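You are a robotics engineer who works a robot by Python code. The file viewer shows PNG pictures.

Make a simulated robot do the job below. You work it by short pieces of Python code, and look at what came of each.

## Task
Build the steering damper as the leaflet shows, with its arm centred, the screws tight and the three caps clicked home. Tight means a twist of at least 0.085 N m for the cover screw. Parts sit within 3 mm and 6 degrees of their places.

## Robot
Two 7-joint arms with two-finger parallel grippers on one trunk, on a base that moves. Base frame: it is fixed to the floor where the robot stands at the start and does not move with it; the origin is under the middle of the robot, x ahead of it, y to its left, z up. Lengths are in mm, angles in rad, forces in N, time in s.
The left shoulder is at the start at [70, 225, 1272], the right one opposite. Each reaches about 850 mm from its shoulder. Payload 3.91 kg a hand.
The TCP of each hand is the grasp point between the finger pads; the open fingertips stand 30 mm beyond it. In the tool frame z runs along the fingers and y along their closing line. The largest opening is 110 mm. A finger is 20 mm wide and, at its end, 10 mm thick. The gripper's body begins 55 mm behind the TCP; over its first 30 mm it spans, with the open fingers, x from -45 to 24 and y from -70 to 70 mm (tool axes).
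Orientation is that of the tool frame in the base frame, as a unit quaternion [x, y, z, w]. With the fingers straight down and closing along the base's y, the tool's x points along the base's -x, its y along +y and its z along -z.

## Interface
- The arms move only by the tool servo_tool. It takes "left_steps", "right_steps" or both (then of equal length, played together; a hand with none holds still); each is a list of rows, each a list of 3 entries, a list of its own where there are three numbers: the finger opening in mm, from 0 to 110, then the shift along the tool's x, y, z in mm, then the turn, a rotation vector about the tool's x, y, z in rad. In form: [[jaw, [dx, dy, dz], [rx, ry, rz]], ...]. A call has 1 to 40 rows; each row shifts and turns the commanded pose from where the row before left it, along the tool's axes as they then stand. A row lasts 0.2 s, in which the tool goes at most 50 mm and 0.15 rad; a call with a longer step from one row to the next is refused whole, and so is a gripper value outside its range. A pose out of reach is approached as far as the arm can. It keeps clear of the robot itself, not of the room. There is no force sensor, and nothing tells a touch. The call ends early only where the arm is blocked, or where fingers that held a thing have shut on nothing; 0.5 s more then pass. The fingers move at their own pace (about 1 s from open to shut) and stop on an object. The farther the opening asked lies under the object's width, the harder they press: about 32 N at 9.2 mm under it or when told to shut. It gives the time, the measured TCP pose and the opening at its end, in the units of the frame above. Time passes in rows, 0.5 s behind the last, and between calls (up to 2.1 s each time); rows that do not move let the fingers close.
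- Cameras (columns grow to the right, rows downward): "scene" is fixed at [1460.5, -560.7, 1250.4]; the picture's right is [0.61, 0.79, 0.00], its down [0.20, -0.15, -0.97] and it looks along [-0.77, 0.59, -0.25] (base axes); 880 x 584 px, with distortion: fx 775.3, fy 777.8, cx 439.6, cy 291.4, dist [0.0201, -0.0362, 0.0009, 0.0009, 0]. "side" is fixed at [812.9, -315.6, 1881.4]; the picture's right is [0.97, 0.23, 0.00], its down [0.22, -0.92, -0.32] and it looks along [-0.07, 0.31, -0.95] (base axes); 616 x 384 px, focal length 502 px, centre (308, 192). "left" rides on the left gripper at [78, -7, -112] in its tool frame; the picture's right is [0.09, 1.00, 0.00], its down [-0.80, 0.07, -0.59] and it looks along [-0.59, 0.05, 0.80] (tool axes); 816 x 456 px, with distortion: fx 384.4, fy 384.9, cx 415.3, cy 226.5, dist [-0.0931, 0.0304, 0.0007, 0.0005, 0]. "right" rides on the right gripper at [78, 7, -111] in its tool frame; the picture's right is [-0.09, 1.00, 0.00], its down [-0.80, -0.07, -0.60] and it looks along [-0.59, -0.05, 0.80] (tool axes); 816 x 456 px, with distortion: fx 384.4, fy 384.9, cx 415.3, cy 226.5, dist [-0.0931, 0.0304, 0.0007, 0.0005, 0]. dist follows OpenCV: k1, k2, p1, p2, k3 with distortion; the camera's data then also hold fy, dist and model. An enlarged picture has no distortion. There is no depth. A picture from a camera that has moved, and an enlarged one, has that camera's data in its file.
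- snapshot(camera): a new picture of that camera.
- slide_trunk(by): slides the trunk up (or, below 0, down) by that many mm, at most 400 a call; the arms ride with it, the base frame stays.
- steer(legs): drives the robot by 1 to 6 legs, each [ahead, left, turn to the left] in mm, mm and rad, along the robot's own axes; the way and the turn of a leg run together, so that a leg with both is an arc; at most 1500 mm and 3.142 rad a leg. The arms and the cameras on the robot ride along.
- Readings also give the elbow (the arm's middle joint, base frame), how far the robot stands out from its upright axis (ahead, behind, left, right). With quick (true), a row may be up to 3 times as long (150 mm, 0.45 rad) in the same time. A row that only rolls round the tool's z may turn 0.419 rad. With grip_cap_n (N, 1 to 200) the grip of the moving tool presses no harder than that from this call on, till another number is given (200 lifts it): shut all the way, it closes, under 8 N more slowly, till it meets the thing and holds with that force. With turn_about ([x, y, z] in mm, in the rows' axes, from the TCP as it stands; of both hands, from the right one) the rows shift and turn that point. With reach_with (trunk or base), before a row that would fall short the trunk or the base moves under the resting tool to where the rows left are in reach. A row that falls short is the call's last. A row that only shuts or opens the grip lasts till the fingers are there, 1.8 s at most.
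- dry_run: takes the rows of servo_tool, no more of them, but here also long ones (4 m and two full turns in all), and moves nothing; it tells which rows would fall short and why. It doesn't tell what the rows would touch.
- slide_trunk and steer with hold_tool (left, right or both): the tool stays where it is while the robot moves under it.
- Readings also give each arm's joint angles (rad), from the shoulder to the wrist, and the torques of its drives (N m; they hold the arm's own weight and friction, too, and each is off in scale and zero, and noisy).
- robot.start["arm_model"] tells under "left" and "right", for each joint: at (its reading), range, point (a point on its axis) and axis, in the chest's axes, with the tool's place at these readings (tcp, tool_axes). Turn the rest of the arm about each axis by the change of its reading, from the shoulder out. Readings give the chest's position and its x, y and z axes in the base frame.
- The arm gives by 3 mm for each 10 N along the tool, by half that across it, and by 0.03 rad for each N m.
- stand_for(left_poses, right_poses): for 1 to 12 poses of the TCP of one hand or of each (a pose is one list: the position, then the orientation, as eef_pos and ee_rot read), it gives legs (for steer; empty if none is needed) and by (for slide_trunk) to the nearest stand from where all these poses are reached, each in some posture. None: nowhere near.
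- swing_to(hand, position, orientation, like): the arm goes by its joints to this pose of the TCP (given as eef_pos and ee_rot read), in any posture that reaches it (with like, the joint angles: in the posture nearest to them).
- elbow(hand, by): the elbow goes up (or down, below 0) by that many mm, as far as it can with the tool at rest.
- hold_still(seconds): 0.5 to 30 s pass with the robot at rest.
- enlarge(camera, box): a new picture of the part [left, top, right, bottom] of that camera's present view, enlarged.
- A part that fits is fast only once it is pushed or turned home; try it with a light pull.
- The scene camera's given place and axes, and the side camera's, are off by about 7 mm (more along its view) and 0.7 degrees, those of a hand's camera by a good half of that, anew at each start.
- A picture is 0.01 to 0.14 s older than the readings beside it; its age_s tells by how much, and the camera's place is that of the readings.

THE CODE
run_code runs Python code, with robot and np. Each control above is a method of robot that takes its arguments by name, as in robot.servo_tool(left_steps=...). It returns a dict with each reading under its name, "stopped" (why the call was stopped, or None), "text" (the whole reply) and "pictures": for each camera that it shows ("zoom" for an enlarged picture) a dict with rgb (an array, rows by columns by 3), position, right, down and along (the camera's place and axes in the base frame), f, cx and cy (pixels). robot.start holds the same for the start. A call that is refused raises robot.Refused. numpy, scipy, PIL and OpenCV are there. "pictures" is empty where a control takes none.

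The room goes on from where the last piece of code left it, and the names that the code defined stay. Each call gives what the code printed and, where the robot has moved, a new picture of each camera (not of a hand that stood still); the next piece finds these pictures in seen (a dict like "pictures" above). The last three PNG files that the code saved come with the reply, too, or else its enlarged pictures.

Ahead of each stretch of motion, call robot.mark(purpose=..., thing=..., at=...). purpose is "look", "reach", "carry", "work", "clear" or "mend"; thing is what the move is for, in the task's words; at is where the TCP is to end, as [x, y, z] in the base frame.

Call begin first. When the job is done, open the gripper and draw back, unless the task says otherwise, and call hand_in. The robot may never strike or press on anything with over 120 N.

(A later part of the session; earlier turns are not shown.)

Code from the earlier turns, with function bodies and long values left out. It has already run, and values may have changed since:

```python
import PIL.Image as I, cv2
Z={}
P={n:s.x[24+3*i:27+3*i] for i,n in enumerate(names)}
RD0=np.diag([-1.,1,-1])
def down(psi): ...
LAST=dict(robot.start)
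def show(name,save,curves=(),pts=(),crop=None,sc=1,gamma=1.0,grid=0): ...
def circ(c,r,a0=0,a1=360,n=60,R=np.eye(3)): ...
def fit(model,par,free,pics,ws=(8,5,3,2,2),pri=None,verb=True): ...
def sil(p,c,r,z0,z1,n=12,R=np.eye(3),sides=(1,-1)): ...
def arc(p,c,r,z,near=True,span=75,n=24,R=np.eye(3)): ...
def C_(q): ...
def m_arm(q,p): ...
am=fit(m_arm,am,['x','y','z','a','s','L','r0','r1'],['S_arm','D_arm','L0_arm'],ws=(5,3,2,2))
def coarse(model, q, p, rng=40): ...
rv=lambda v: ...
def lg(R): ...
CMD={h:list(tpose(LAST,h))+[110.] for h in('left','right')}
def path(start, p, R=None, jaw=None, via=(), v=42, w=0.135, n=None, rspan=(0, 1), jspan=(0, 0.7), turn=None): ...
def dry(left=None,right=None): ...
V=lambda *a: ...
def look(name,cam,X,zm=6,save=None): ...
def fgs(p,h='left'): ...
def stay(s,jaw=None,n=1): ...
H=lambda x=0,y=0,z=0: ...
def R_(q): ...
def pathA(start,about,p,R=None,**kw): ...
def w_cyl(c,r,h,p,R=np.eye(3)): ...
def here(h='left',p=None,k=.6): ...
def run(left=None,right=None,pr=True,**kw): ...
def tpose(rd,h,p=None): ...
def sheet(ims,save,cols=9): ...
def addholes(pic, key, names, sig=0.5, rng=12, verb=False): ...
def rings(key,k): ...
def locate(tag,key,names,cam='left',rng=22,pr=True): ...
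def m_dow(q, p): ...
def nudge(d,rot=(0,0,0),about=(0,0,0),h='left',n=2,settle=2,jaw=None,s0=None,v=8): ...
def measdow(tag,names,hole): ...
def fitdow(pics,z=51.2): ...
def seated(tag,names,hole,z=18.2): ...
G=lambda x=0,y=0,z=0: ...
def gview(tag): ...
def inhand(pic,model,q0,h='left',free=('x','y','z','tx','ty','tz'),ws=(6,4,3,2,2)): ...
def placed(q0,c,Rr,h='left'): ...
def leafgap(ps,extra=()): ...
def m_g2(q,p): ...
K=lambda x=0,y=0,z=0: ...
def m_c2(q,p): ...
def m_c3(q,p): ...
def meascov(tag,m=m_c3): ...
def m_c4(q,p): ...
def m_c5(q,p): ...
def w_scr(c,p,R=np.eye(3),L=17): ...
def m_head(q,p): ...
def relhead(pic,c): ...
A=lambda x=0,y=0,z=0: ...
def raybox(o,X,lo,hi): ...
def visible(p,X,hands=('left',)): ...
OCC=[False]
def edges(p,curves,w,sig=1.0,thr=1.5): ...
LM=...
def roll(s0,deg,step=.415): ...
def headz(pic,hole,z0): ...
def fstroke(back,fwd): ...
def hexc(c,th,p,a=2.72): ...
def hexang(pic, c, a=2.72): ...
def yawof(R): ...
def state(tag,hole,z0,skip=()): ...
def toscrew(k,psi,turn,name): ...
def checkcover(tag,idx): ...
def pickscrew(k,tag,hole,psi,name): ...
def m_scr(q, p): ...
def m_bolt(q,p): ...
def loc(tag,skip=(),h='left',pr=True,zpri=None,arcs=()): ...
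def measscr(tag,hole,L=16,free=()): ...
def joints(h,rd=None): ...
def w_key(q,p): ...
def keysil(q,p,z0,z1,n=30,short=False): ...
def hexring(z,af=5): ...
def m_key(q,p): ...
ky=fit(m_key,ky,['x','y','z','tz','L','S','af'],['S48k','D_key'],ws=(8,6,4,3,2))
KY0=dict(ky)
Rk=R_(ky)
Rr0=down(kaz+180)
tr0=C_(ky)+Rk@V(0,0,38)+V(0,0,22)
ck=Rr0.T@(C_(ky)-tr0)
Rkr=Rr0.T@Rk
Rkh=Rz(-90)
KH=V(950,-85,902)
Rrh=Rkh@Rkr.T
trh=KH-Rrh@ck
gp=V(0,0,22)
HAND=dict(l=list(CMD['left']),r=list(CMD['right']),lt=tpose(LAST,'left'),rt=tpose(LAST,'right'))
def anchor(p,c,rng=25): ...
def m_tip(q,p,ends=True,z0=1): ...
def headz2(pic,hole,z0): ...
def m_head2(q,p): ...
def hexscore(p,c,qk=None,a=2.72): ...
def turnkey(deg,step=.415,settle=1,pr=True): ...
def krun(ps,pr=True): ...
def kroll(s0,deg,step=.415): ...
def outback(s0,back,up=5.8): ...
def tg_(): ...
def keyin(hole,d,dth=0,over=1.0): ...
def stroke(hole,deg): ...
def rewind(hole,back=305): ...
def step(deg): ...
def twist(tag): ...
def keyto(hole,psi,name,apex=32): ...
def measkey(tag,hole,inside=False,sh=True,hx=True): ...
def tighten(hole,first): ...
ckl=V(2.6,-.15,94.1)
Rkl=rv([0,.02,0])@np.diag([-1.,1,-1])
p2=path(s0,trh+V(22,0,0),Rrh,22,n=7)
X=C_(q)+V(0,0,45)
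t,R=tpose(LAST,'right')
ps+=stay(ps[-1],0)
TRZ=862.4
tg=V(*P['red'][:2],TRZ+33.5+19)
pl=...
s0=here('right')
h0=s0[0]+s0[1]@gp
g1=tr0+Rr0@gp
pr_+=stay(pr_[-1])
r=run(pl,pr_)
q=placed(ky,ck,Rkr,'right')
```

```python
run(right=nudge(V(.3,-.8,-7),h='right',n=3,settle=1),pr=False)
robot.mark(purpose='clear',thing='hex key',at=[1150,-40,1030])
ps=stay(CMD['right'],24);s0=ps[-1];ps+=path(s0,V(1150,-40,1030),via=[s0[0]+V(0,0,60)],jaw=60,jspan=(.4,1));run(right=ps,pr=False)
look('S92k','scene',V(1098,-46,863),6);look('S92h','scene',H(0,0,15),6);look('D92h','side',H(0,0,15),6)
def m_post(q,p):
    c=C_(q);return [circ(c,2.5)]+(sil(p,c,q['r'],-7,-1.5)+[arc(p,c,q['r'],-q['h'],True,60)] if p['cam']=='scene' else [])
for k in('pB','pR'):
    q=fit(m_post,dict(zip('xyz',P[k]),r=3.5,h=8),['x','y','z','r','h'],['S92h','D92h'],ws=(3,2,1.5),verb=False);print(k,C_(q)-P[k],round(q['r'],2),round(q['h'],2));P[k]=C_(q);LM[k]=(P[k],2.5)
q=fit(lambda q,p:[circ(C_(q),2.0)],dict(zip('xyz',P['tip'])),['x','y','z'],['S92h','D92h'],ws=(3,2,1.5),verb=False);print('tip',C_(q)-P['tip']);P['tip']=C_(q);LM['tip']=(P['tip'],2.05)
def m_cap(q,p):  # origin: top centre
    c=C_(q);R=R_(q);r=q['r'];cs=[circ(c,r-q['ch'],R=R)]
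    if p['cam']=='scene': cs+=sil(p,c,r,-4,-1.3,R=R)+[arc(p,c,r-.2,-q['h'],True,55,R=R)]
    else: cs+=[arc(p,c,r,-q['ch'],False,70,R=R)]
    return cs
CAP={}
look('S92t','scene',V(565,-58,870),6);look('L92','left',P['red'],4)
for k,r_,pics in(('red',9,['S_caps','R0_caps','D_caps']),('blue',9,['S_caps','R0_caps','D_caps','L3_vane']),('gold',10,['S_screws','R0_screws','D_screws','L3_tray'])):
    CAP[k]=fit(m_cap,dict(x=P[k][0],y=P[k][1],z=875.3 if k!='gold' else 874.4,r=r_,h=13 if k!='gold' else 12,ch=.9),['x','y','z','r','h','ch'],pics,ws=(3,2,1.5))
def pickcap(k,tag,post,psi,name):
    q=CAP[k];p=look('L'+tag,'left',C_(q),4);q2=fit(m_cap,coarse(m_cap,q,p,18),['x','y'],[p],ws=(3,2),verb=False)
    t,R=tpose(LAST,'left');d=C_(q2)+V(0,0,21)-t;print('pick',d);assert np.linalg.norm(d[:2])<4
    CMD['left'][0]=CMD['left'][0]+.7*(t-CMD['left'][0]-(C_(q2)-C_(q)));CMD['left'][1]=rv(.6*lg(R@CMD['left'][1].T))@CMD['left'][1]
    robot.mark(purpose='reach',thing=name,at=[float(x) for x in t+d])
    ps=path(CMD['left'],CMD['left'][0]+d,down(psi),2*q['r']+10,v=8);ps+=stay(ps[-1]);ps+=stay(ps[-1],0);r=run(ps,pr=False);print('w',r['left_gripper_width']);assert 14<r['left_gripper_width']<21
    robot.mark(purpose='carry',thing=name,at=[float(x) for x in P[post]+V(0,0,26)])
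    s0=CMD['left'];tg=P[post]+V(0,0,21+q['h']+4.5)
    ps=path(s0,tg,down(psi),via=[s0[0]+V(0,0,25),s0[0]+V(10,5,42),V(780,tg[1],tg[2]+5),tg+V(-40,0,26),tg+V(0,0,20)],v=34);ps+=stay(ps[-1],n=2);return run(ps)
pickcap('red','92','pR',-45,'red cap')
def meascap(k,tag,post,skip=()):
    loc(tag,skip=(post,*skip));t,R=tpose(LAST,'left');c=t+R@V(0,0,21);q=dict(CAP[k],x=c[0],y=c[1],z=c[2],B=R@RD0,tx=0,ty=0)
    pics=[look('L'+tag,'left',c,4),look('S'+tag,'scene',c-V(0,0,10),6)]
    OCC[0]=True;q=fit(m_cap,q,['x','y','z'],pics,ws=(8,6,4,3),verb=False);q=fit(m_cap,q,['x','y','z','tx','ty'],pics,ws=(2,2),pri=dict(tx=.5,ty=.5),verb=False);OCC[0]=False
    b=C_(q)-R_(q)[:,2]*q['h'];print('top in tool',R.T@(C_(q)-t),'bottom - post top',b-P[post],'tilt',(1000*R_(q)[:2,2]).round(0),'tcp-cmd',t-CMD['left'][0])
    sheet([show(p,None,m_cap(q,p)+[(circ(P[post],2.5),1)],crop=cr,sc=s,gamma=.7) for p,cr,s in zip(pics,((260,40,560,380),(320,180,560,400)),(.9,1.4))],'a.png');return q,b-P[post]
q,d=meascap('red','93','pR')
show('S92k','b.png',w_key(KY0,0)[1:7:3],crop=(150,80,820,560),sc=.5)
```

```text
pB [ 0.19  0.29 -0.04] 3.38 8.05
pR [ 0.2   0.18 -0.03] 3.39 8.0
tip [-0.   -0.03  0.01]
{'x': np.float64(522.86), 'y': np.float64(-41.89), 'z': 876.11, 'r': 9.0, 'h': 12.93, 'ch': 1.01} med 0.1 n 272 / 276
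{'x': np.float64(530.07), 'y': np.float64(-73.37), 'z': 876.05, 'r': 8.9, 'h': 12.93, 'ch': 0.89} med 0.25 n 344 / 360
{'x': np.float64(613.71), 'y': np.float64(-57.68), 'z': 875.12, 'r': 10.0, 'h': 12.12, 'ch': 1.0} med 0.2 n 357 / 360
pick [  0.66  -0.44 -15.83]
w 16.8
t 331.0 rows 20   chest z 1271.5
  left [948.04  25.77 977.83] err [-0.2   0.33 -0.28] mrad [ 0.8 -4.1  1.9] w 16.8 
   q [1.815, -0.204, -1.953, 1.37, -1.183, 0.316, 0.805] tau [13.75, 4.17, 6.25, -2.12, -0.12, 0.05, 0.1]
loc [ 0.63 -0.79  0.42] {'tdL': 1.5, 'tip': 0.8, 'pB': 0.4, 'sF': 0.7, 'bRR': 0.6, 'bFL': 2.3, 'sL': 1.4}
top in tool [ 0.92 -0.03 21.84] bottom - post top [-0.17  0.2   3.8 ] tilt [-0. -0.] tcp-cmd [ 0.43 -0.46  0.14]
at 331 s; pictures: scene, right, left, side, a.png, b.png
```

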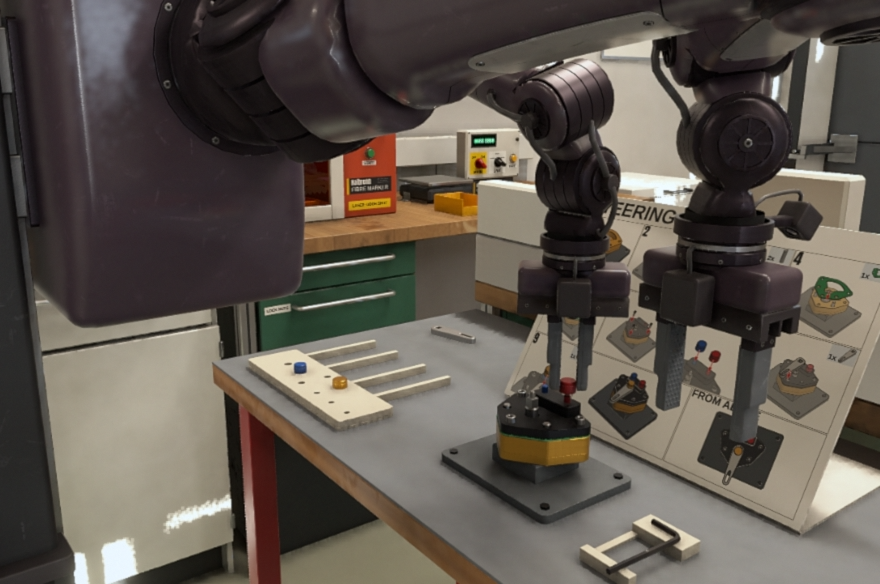

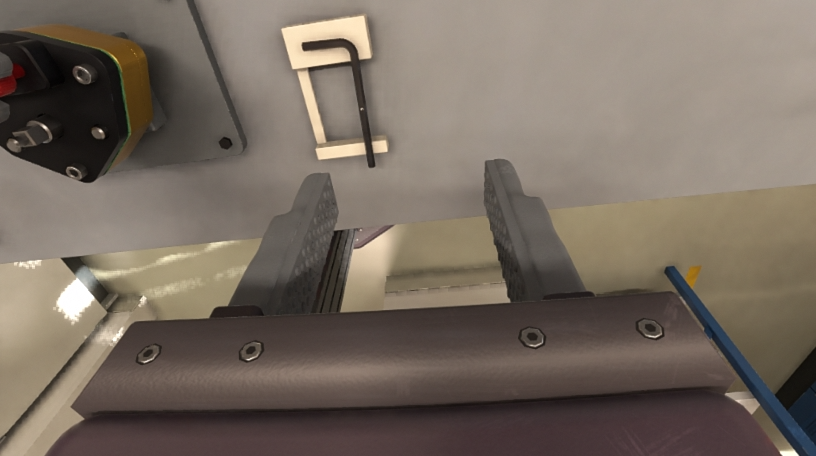

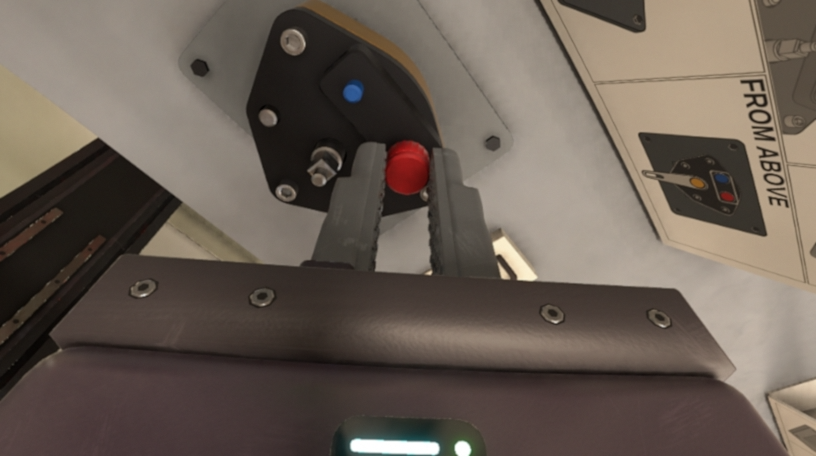

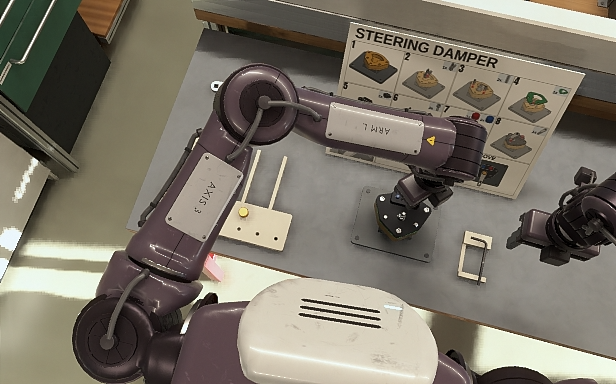

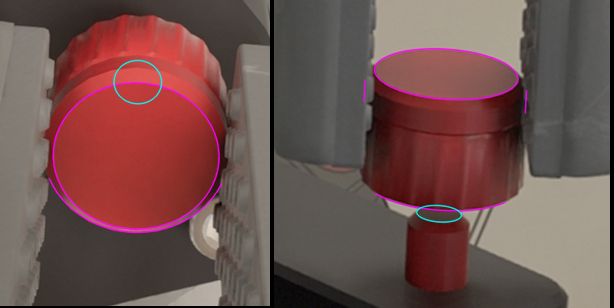

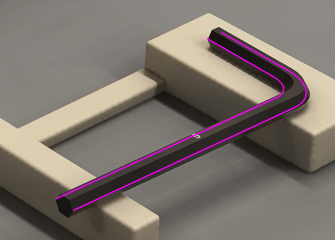

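```python
t,R=tpose(LAST,'left');CMD['left'][0]=t.copy()
robot.mark(purpose='work',thing='red cap',at=[float(x) for x in t-V(0,0,11.8)])
ps=nudge(V(-d[0],-d[1],1.5-d[2]),n=1,settle=1);ps+=nudge(V(0,0,-11),s0=ps[-1],v=3,settle=2);r=run(ps)
q,d=meascap('red','94','pR',skip=('sR',))
```

```text
t 332.8 rows 9   chest z 1272.8
  left [949.34  24.81 967.59] err [0.5  0.03 2.64] mrad [ 0.4 -5.7  2.2] w 16.8 
   q [1.792, -0.208, -1.967, 1.361, -1.169, 0.3, 0.803] tau [11.52, 2.78, 4.57, -2.09, -0.42, 0.12, 0.06]
loc [-0.69 -0.28 -0.12] {'tdL': 1.3, 'tip': 0.6, 'pB': 0.5, 'sF': 0.9, 'bRR': 0.7, 'bFL': 2.4, 'sL': 1.2}
top in tool [ 0.98 -0.04 21.74] bottom - post top [-0.17 -0.2  -6.88] tilt [-2. -1.] tcp-cmd [-0.19 -0.25  2.52]
at 333 s; pictures: scene, left, side, a.png
```

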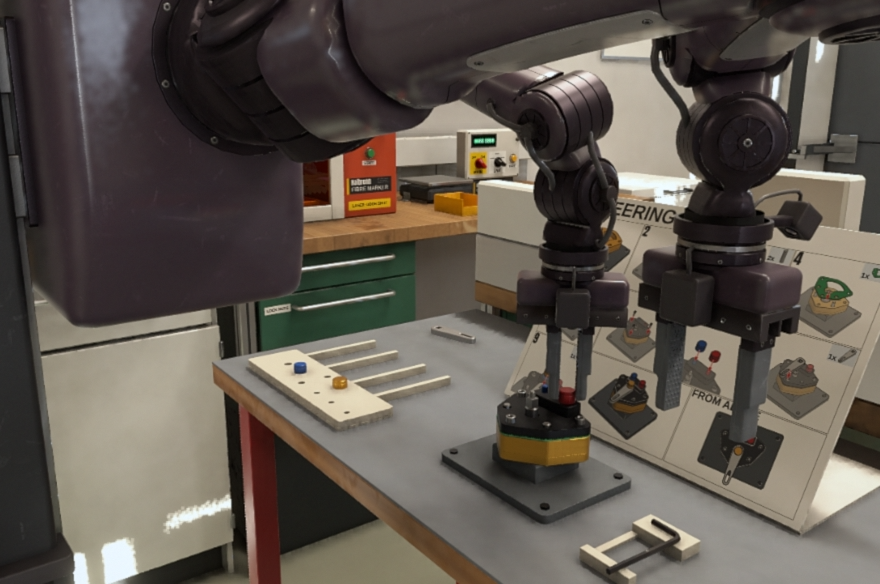

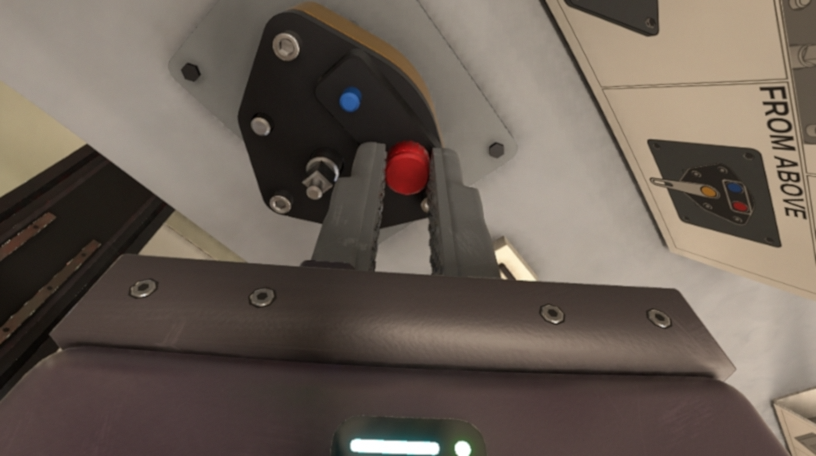

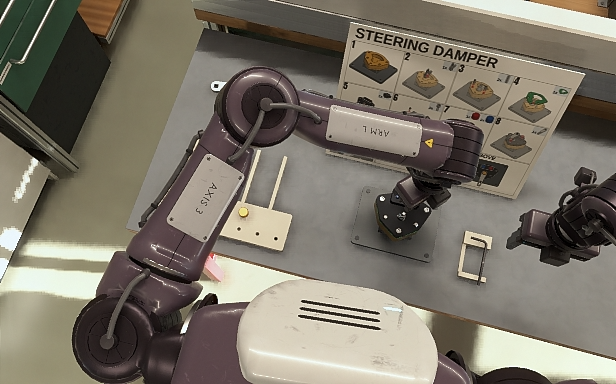

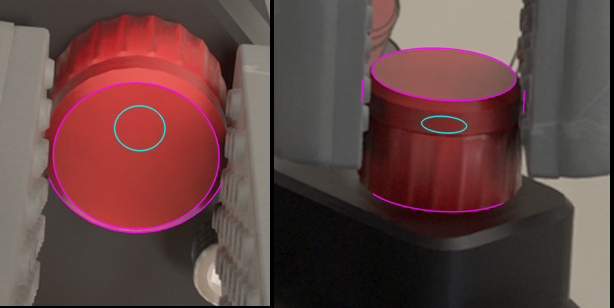

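```python
r=run(nudge(V(0,0,-5),n=3,settle=1))
q,d=meascap('red','95','pR',skip=('sR',))
```

```text
t 333.7 rows 4   chest z 1272.7
  left [948.8   25.09 966.41] err [-0.05  0.31  6.47] mrad [ 2.6 -5.1  4. ] w 16.8 
   q [1.789, -0.213, -1.97, 1.353, -1.169, 0.298, 0.801] tau [9.36, 0.92, 3.61, -0.9, 0.08, 0.26, 0.1]
loc [ 0.04 -0.3   0.08] {'tdL': 1.4, 'tip': 0.7, 'pB': 0.6, 'sF': 0.7, 'bRR': 0.5, 'bFL': 2.4, 'sL': 1.1}
top in tool [ 0.96 -0.05 21.78] bottom - post top [-0.    0.11 -7.89] tilt [-2. -3.] tcp-cmd [-0.01  0.01  6.55]
at 334 s; pictures: scene, side, a.png
```

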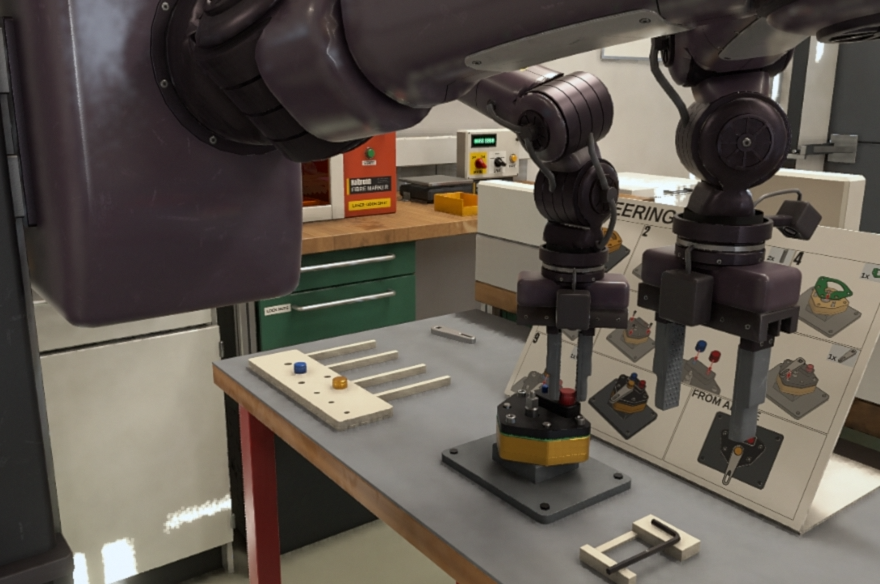

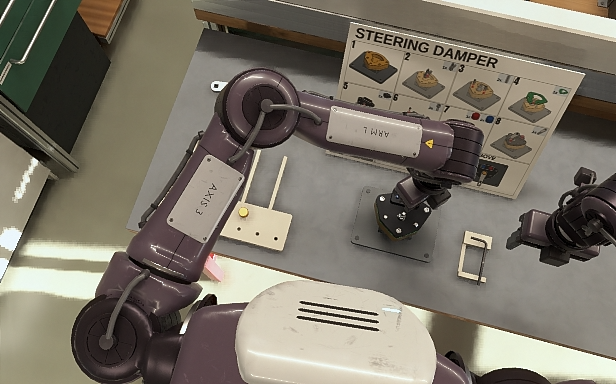

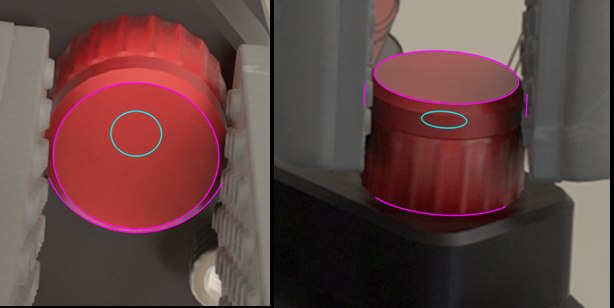

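```python
r=run(nudge(V(0,0,7.9),n=3,settle=2))
q,d=meascap('red','96','pR',skip=('sR',))
```

```text
t 334.8 rows 5   chest z 1271.6
  left [948.24  24.27 966.63] err [-0.61 -0.51 -1.22] mrad [ 0.  -5.1  1.5] w 16.8 
   q [1.791, -0.209, -1.967, 1.363, -1.173, 0.297, 0.805] tau [13.83, 4.21, 6.79, -1.94, -0.14, 0.35, 0.1]
loc [ 0.64  0.56 -0.13] {'tdL': 1.4, 'tip': 0.8, 'pB': 0.6, 'sF': 1.1, 'bRR': 1.2, 'bFL': 2.5, 'sL': 1.5}
top in tool [ 0.96 -0.04 21.77] bottom - post top [-0.01  0.08 -7.87] tilt [ 0. -1.] tcp-cmd [ 0.03  0.05 -1.35]
at 335 s; pictures: scene, side, a.png
```

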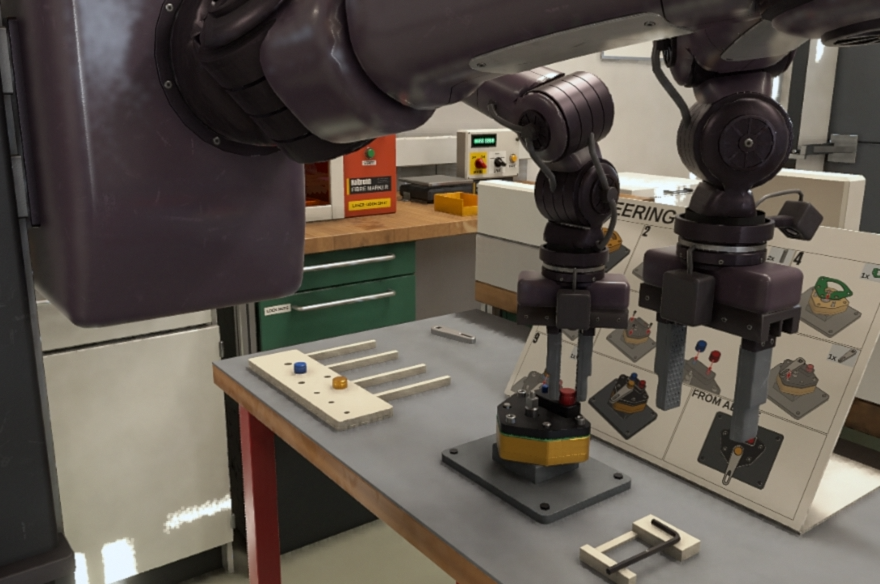

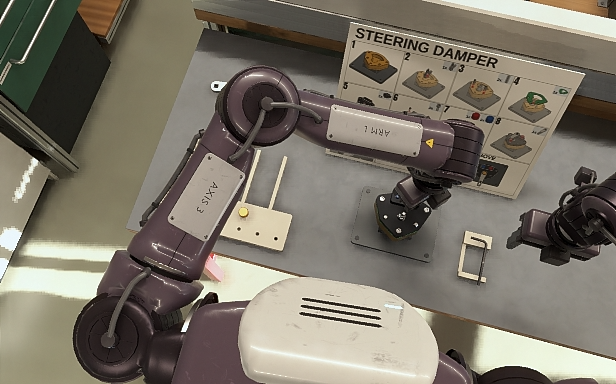

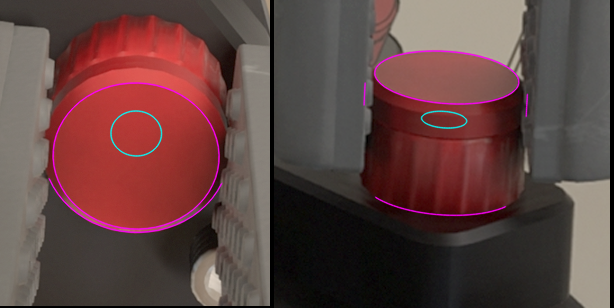

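```python
s0=CMD['left']
robot.mark(purpose='clear',thing='red cap',at=[float(x) for x in s0[0]+V(0,0,30)])
ps=[(s0[0]+V(0,0,-1.0),s0[1],0.0)]
ps=stay(s0,25)
r=run(ps)
s0=CMD['left'];tg=V(530.1,-73.4,915)
robot.mark(purpose='reach',thing='blue cap',at=[530.1,-73.4,897.0])
ps=path(s0,tg,down(-45),32,via=[s0[0]+V(0,0,35),s0[0]+V(0,0,55),s0[0]+V(-60,-10,55),V(700,-50,985),tg+V(20,3,55),tg+V(0,0,30)],v=38,jspan=(.3,.7));ps+=stay(ps[-1],n=2)
print(np.array([p[0] for p in ps]).round(0));print(leafgap(ps));dry(ps)
```

```text
t 335.8 rows 1   chest z 1271.8
  left [948.14  25.28 967.25] err [-0.71  0.5  -0.6 ] mrad [-0.3 -3.9  2.4] w 24.9 
   q [1.794, -0.209, -1.965, 1.361, -1.175, 0.3, 0.801] tau [13.13, 3.13, 5.99, -2.57, -0.14, 0.26, 0.07]
[[ 949.   25.  972.]
 [ 949.   25.  986.]
 [ 946.   24. 1009.]
 [ 920.   19. 1021.]
 [ 884.   11. 1019.]
 [ 850.    0. 1014.]
 [ 816.  -11. 1008.]
 [ 781.  -21. 1002.]
 [ 747.  -32.  996.]
 [ 712.  -41.  990.]
 [ 677.  -49.  984.]
 [ 642.  -57.  979.]
 [ 607.  -62.  974.]
 [ 571.  -68.  967.]
 [ 543.  -72.  953.]
 [ 532.  -73.  933.]
 [ 530.  -73.  920.]
 [ 530.  -73.  915.]
 [ 530.  -73.  915.]
 [ 530.  -73.  915.]]
106
dry 20 every row is in reach
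at 336 s; pictures: scene, left, side
```

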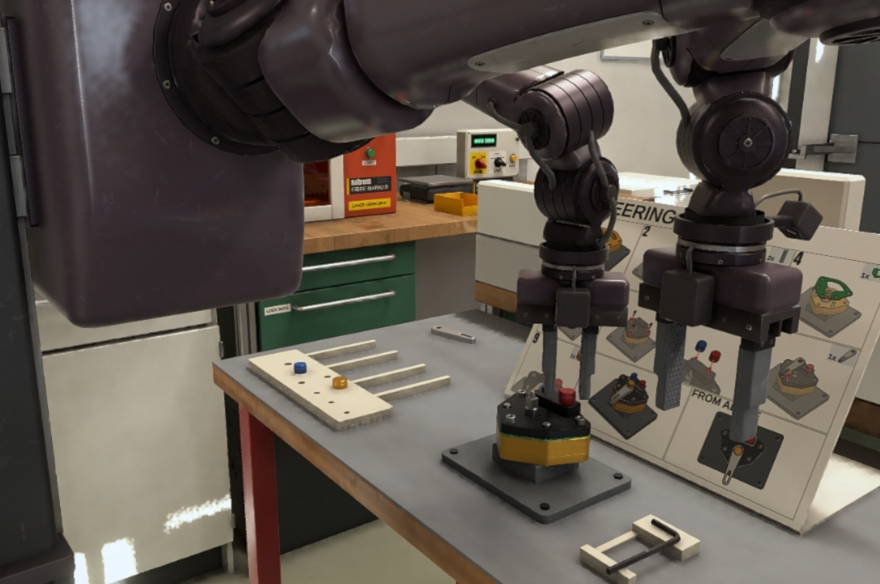

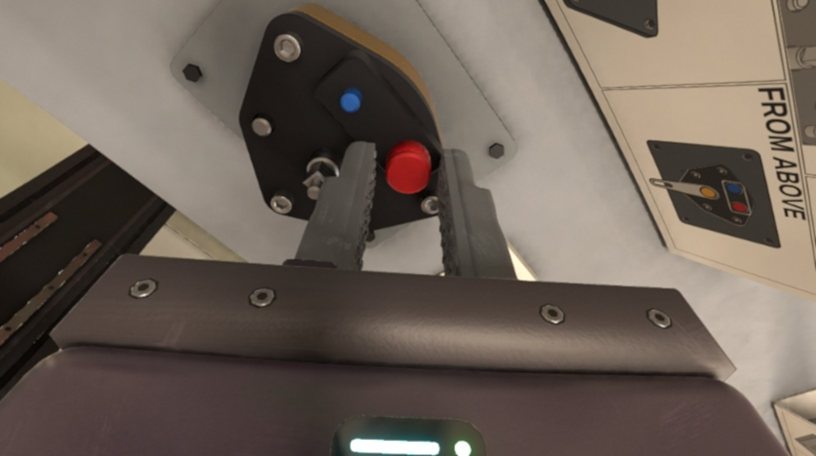

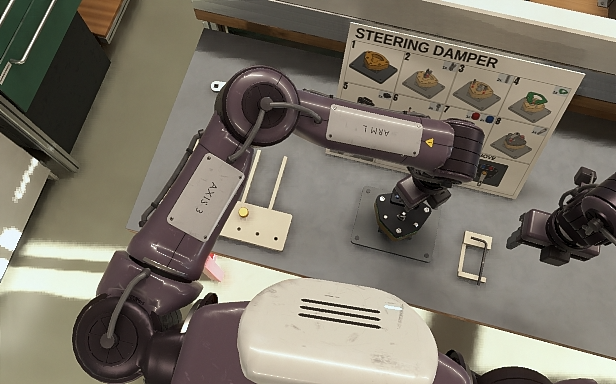

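```python
r=run(ps);LM.pop('pR')
q=CAP['blue'];p=look('L97','left',C_(q),4);q2=fit(m_cap,coarse(m_cap,q,p,18),['x','y'],[p],ws=(3,2))
show(p,'a.png',m_cap(q2,p));print(C_(q2)-tpose(LAST,'left')[0])
```

```text
t 340.7 rows 20   chest z 1269.1
  left [530.47 -73.4  914.99] err [ 0.37  0.   -0.01] mrad [-1.7 -0.8  2.3] w 32.8 
   q [1.834, 1.286, -2.224, 2.229, -1.206, -0.182, 0.098] tau [8.0, -3.56, 5.74, 1.87, -0.26, 0.23, 0.17]
{'x': np.float64(530.49), 'y': np.float64(-73.36)} med 0.25 n 76 / 84
[  0.02   0.04 -38.94]
at 341 s; pictures: scene, left, side, a.png
```

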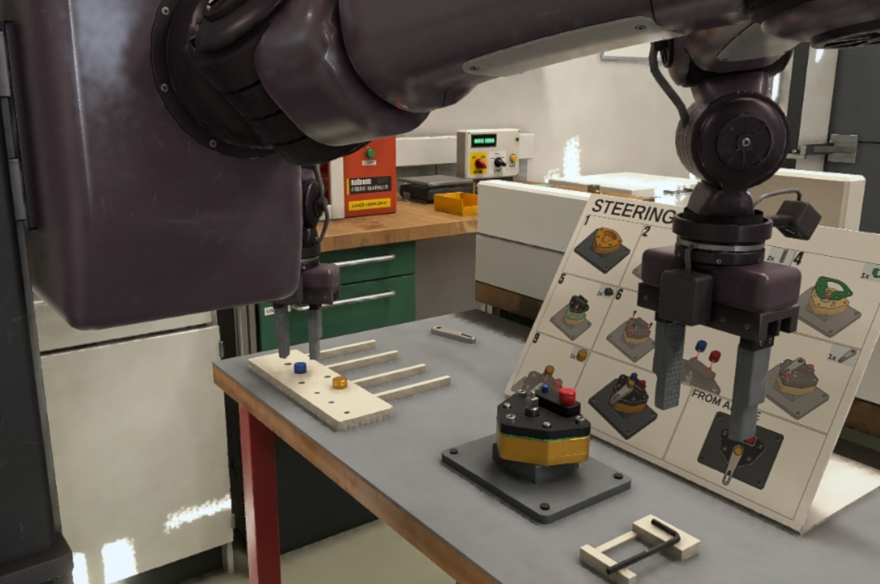

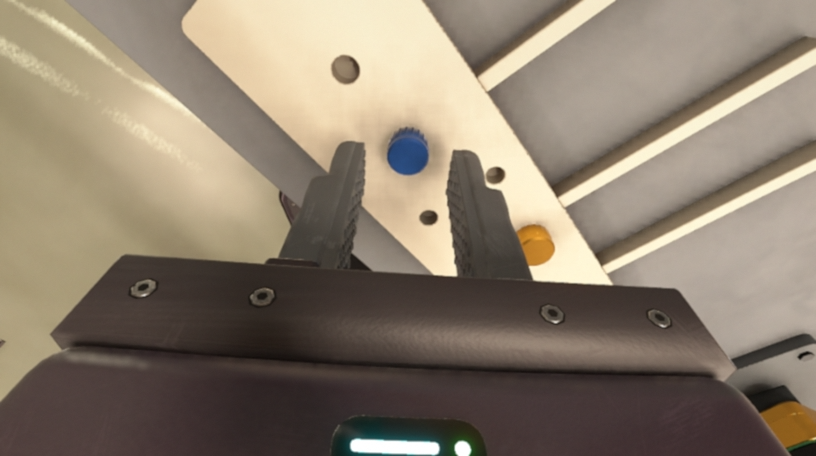

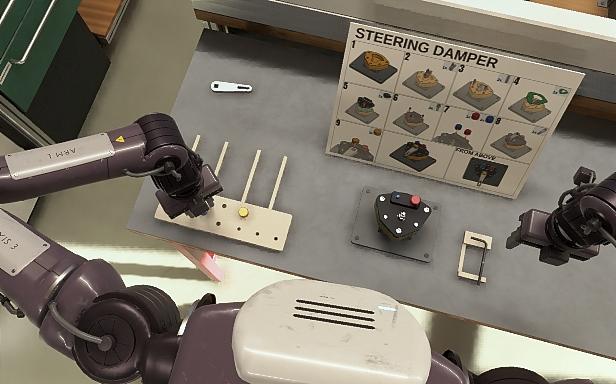

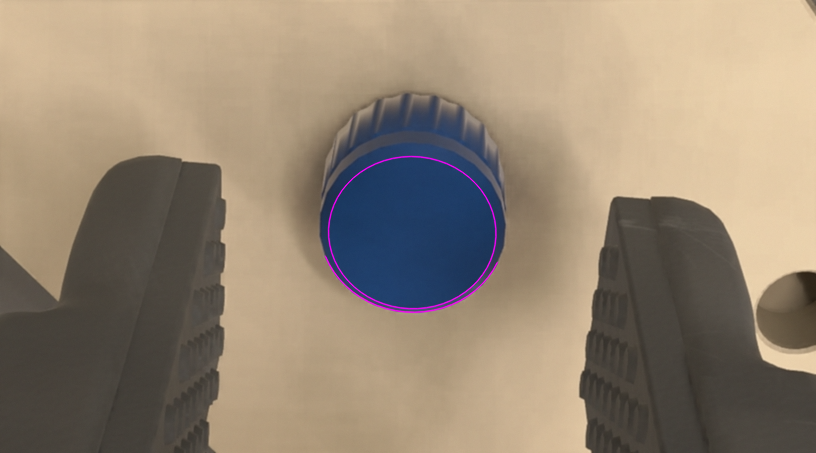

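```python
r=pickcap('blue','97','pB',-45,'blue cap');q,d=meascap('blue','98','pB')
```

```text
pick [  0.02   0.04 -17.94]
w 16.8
t 346.8 rows 19   chest z 1272.0
  left [914.15  25.76 978.19] err [-0.11 -0.67  0.03] mrad [ 0.5 -0.8 -6.5] w 16.8 
   q [1.817, -0.091, -1.944, 1.487, -1.192, 0.274, 0.791] tau [13.83, 3.61, 6.43, -1.87, -0.12, 0.16, 0.07]
loc [-0.07 -0.05  0.58] {'tdL': 1.3, 'tdR': 0.5, 'bRR': 1.2, 'bFL': 2.4, 'sL': 1.2}
top in tool [-0.27 -0.05 20.63] bottom - post top [-0.04 -0.89  5.48] tilt [ 0. -2.] tcp-cmd [-0.18 -0.72  0.61]
at 347 s; pictures: scene, left, side, a.png
```

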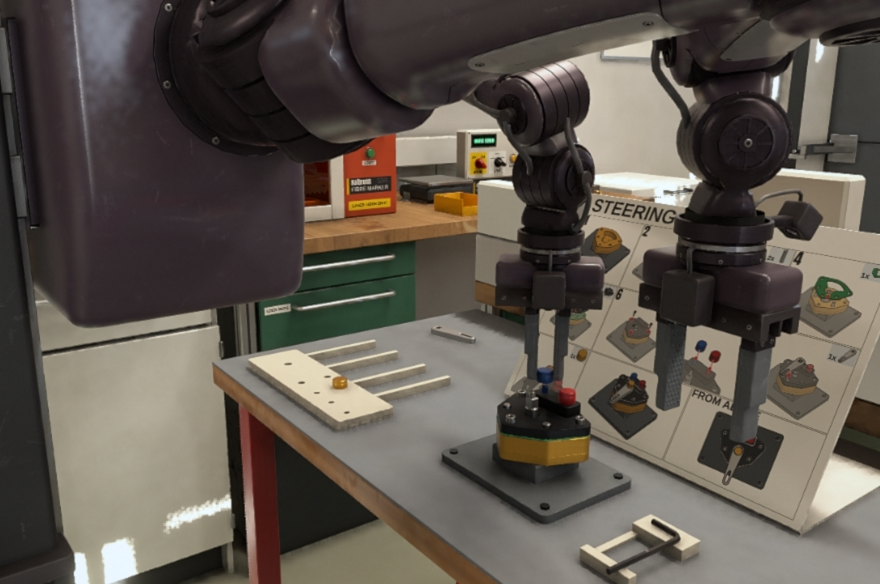

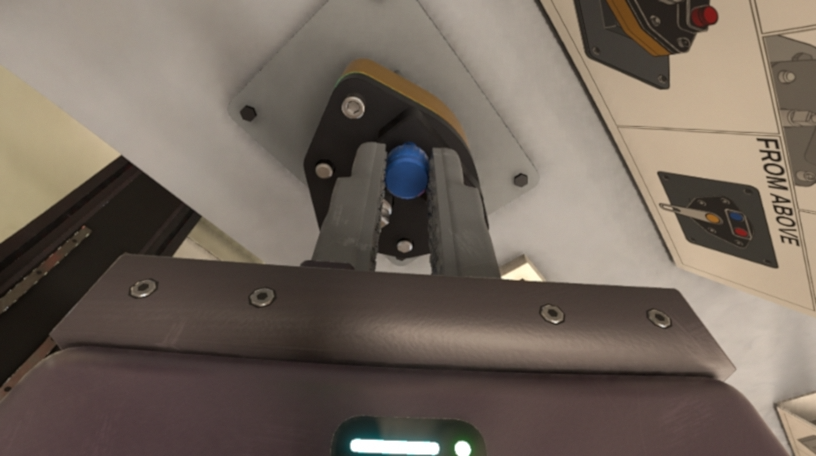

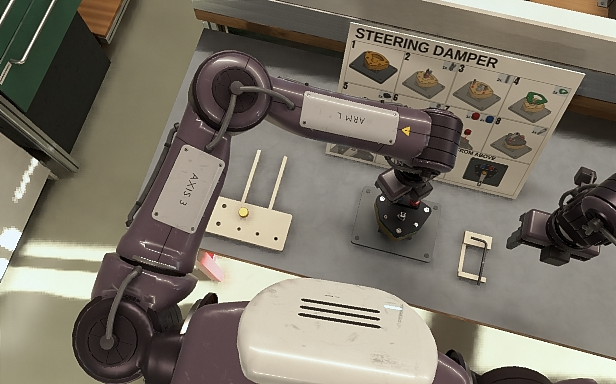

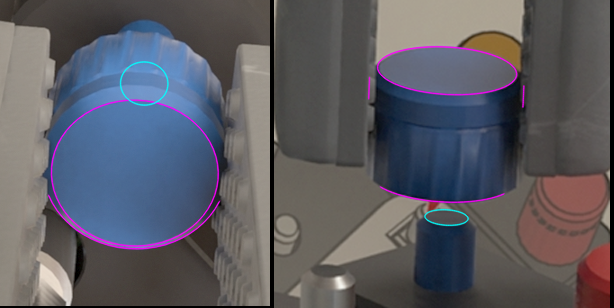

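```python
CMD['left'][0]=tpose(LAST,'left')[0].copy()
robot.mark(purpose='carry',thing='blue cap',at=[float(x) for x in CMD['left'][0]+V(-d[0],-d[1],-7-d[2])])
ps=nudge(V(-d[0],-d[1],1.5-d[2]),n=1,settle=1);ps+=nudge(V(0,0,-11),n=3,settle=0,s0=ps[-1]);r=run(ps);q,d=meascap('blue','99','pB')
```

```text
t 348.1 rows 5   chest z 1272.4
  left [915.28  26.62 965.58] err [1.16 0.02 1.79] mrad [ 2.4 -2.  -6.1] w 16.8 
   q [1.792, -0.099, -1.962, 1.471, -1.176, 0.253, 0.784] tau [11.07, 1.35, 4.98, -1.57, 0.05, 0.23, 0.05]
loc [-1.16 -0.04  0.77] {'tdL': 1.0, 'tdR': 0.2, 'bRR': 1.3, 'bFL': 3.0, 'sL': 1.4}
top in tool [-0.24 -0.06 20.56] bottom - post top [ 0.01  0.07 -6.87] tilt [-1. -5.] tcp-cmd [ 0.   -0.02  2.56]
at 348 s; pictures: scene, left, side, a.png
```

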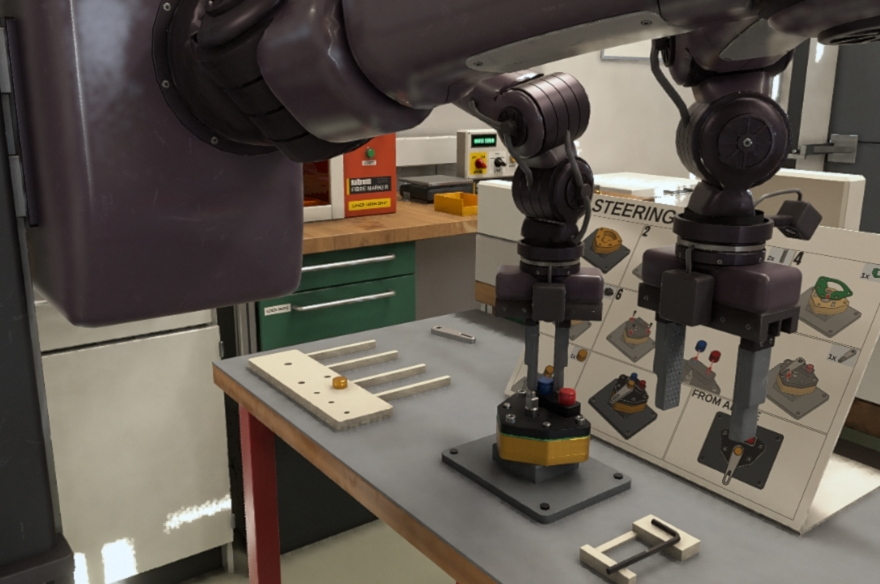

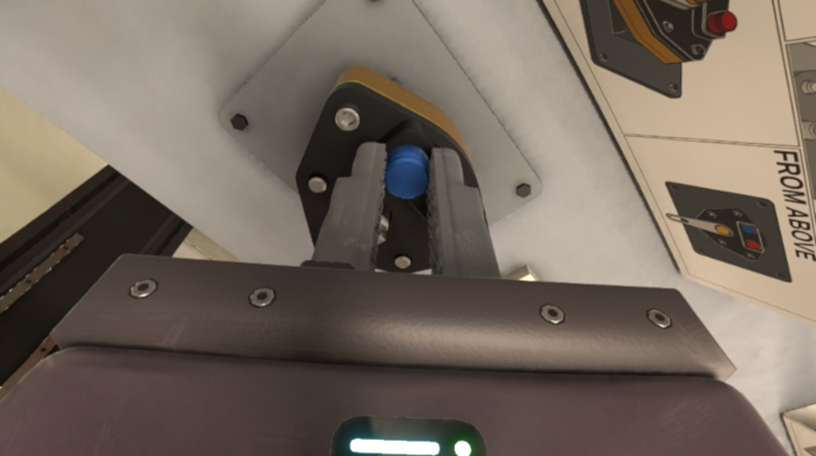

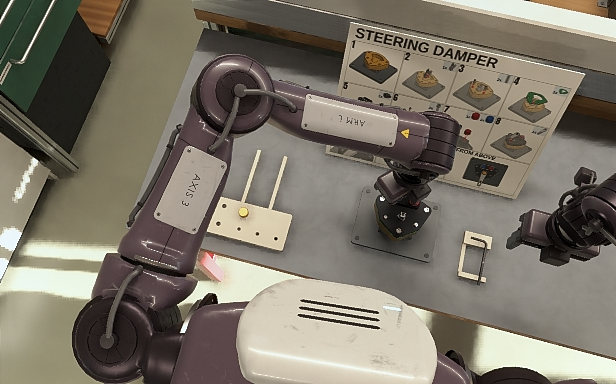

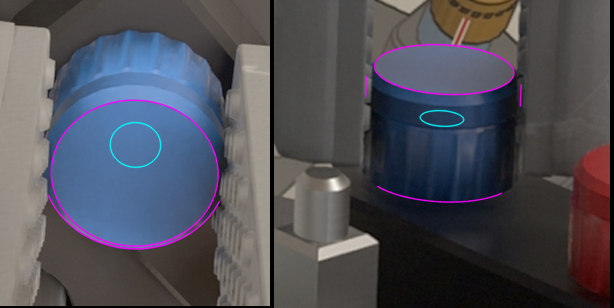

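```python
robot.mark(purpose='work',thing='blue cap',at=[float(x) for x in tpose(LAST,'left')[0]+V(0,0,-1)])
r=run(nudge(V(0,0,-5),n=2,settle=1));q,d=meascap('blue','100','pB')
```

```text
t 348.8 rows 3   chest z 1271.7
  left [914.04  25.37 964.84] err [-0.08 -1.24  6.06] mrad [ 3.9 -2.2 -5.8] w 16.8 
   q [1.789, -0.101, -1.965, 1.466, -1.175, 0.253, 0.78] tau [8.26, 0.04, 3.23, -0.79, 0.45, 0.22, 0.05]
loc [-0.01  1.12  0.45] {'tdL': 1.2, 'bRR': 0.9, 'bFL': 2.7, 'sL': 0.7}
top in tool [-0.25 -0.03 20.51] bottom - post top [-0.06 -0.03 -7.88] tilt [ 1. -1.] tcp-cmd [-0.09 -0.12  6.51]
at 349 s; pictures: scene, side, a.png
```

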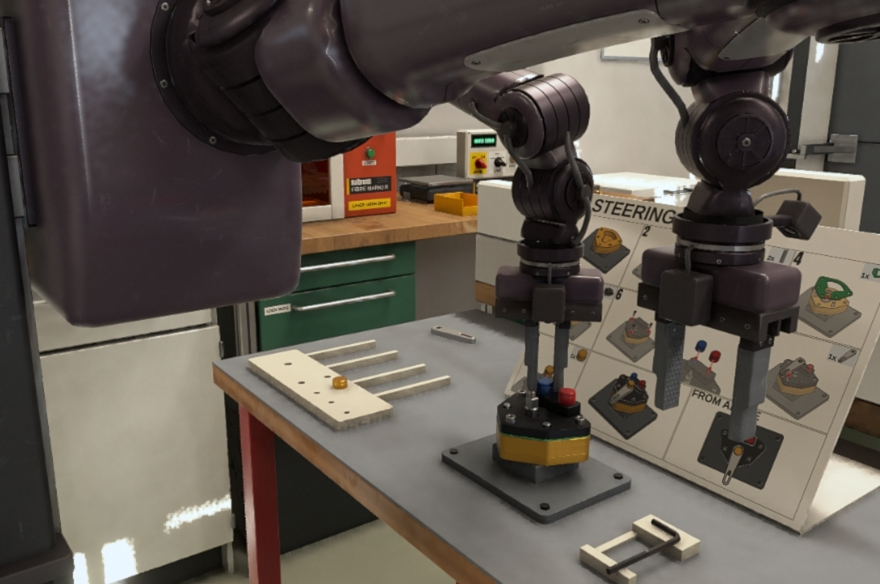

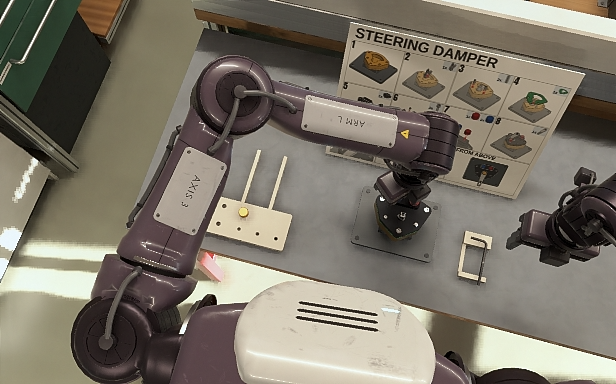

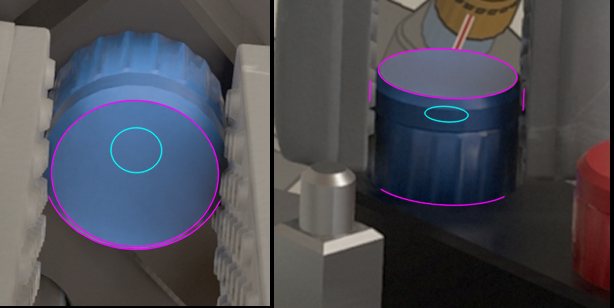

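```python
robot.mark(purpose='work',thing='blue cap',at=[float(x) for x in tpose(LAST,'left')[0]+V(0,0,1)])
r=run(nudge(V(0,0,8.0),n=2,settle=1));q,d=meascap('blue','101','pB')
```

```text
t 349.5 rows 3   chest z 1271.6
  left [914.03  25.76 964.48] err [-0.08 -0.85 -2.3 ] mrad [ 1.4  0.3 -6.6] w 16.8 
   q [1.791, -0.098, -1.96, 1.475, -1.178, 0.251, 0.784] tau [14.11, 3.86, 7.07, -1.91, -0.09, 0.08, 0.2]
loc [0.09 0.8  0.81] {'tdL': 1.1, 'bRR': 0.8, 'bFL': 2.4, 'sL': 0.8}
top in tool [-0.25 -0.03 20.51] bottom - post top [-0.03 -0.04 -7.87] tilt [3. 1.] tcp-cmd [ 0.   -0.05 -1.49]
at 350 s; pictures: scene, side, a.png
```

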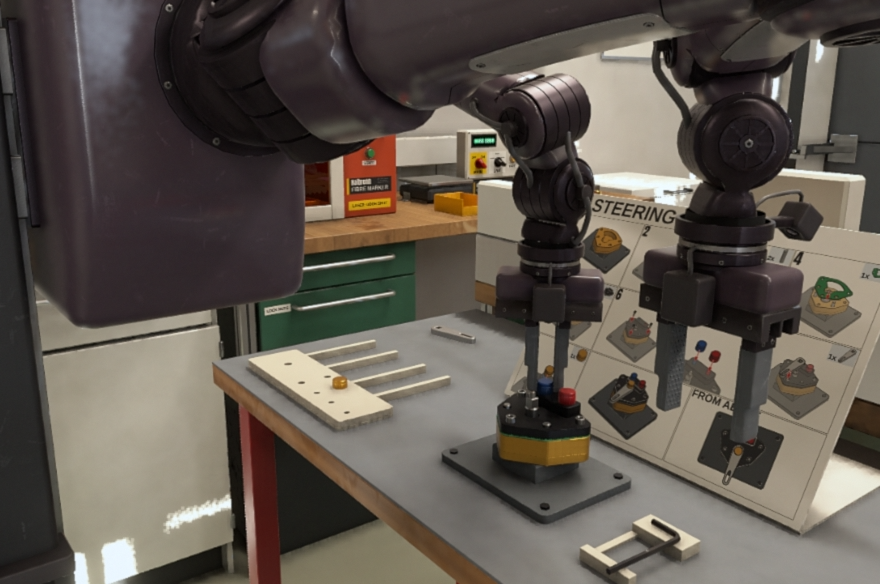

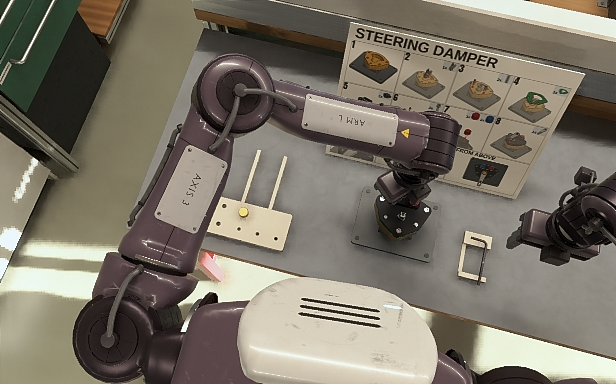

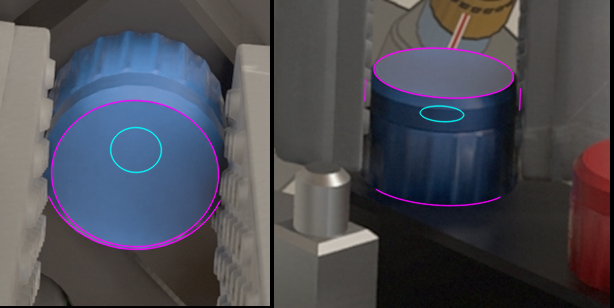

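```python
am=dict(am,x=469.3,y=222.8,z=859.8,a=8.5)
p1=look('Sarm','scene',V(500,228,858),6);p2=look('Darm','side',V(500,228,858),6)
sheet([show(p1,None,m_arm(am,p1)),show(p2,None,m_arm(am,p2))],'a.png')
z=robot.enlarge(camera='left',box=[620,120,816,300])['pictures']['zoom'];I.fromarray(z['rgb']).save('b.png')
z=robot.enlarge(camera='scene',box=[575,360,675,445])['pictures']['zoom'];I.fromarray(z['rgb']).save('c.png')
print([k for k in Z.keys()])
```

```text
['s_tray', 's_house', 's_cover', 'd_tray', 'd_house', 'd_cover', 's_key', 'd_key', 'd_cover2', 'r0_a', 'r0_b', 'r0_c', 'l0_a', 'l0_b', 'r0_floor', 's_under', 's_hand', 's_rhand', 'S_vane', 'D_vane', 'S_caps', 'D_caps', 'S_screws', 'D_screws', 'S_cover', 'D_cover', 'S_gask', 'D_gask', 'S_arm', 'D_arm', 'S_house', 'D_house', 'S_key', 'D_key', 'R0_vane', 'R0_caps', 'R0_screws', 'R0_cover', 'R0_gask', 'L0_cover', 'L0_gask', 'L0_arm', 'S_lhand', 'S_rhand', 'leaf2', 'R1_cover', 'R1_gask', 'R1_house', 'L1_gask', 'L1_arm', 'S1_lhand', 'S1_rhand', 'L2_gask', 'L2_arm', 'S2_lhand', 'R2_gask', 'S2_rhand', 'D2_lhand', 'L2_f-1', 'L2_f1', 'R2_f-1', 'R2_f1', 'L3_vane', 'S3_vane', 'L3_cover', 'L3_tray', 'L4_vane', 'S4_vane', 'L5_house', 'S5_house', 'S5_vane', 'D5_vane', 'L5_vane', 'S5_screws', 'D5_tray', 'S5_caps', 'L6_vane', 'S6_vane', 'L7_vane', 'S7_vane', 'L8_vane', 'S8_vane', 'D8_vane', 'L9_vane', 'S9_vane', 'D9_vane', 'L10_vane', 'S10_vane', 'D10_vane', 'L11_vane', 'S11_vane', 'L12', 'S12', 'D12', 'S13', 'D13', 'S14', 'D14', 'L14', 'S14b', 'L15', 'S15', 'L16', 'S16', 'L17', 'S17', 'L17w', 'L17_dL', 'L17_F', 'L17_R', 'L18', 'S18', 'L18_dL', 'L18_F', 'L18_R', 'L19', 'S19', 'L19_F', 'L19_R', 'L20', 'S20', 'S20h', 'L21', 'S21', 'L21_L', 'L21_F', 'L22', 'S22', 'L22_L', 'L22_R', 'L23_R', 'L23_dR', 'L23_dL', 'L23_L', 'S23', 'L23', 'S24',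 'L24', 'L25', 'S25', 'L26', 'S26', 'L26t', 'L26d', 'L27', 'S27', 'S28', 'L28', 'S28h', 'D28h', 'L28_C', 'L28_dL', 'L28_dR', 'L28_F', 'L29', 'L30', 'S30', 'L31', 'S31', 'D31', 'S32', 'D32', 'S33', 'D33', 'S34h', 'D34h', 'L34', 'S34', 'L35', 'S35', 'D35', '_lm', 'L36', 'S36', 'L37', 'S37', 'L38', 'S38', 'S39', 'L39', 'S40', 'L40', 'S41h', 'D41h', 'L42p', 's_plate', 's_plate2', 's_plate3', 'L42', 'S42', 'D42', 'S44', 'L44', 'S45h', 'D45h', 'L46p', 'L46', 'S46', 'S48', 'L48', 'S48k', 'D48k', 'R49', 'S49', 'S49h', 'D49h', 'R50', 'S50', 'R51', 'L51', 'S51', 'R52', 'L52', 'S52', 'L53r', 'R53', 'L53', 'S53', 'D53', 'L54', 'R54', 'S54', 'L55', 'R55', 'S55', 'L56', 'R56', 'S56', 'L57', 'R57', 'S57', 'L61', 'R61', 'S61', 'L62', 'R62', 'S62', 'L63', 'R63', 'S63', 'L64', 'R64', 'S64', 'L65', 'R65', 'S65', 'L66', 'R66', 'S66', 'L67', 'R67', 'S67', 'L68', 'R68', 'S68', 'L69', 'R69', 'S69', 'L70', 'R70', 'S70', 'L71', 'R71', 'S71', 'L72', 'R72', 'S72', 'Lk0', 'L73', 'R73', 'S73', 'Lk1', 'Lk2', 'D70', 'L74', 'R74', 'S74', 'L75', 'S75', 'L76', 'S76', 'L77', 'S77', 'L78', 'S78', 'L79', 'S79', 'L80', 'S80', 'L81', 'S81', 'L82', 'S82', 'L83', 'S83', 'L84', 'S84', 'L85', 'S85', 'L86', 'S86', 'L87', 'S87', 'L88', 'S88', 'L89', 'S89', 'L90', 'S90', 'L91', 'S91', 'L92', 'S92', 'L93', 'S93', 'L94', 'S94', 'L95', 'S95', 'R90', 'R91', 'S92k', 'S92h', 'D92h', 'S92t', 'L96', 'S96', 'L97', 'L98', 'S98', 'L99', 'S99', 'L100', 'S100', 'L101', 'S101', 'Sarm', 'Darm']
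at 350 s; pictures: a.png, b.png, c.png
```

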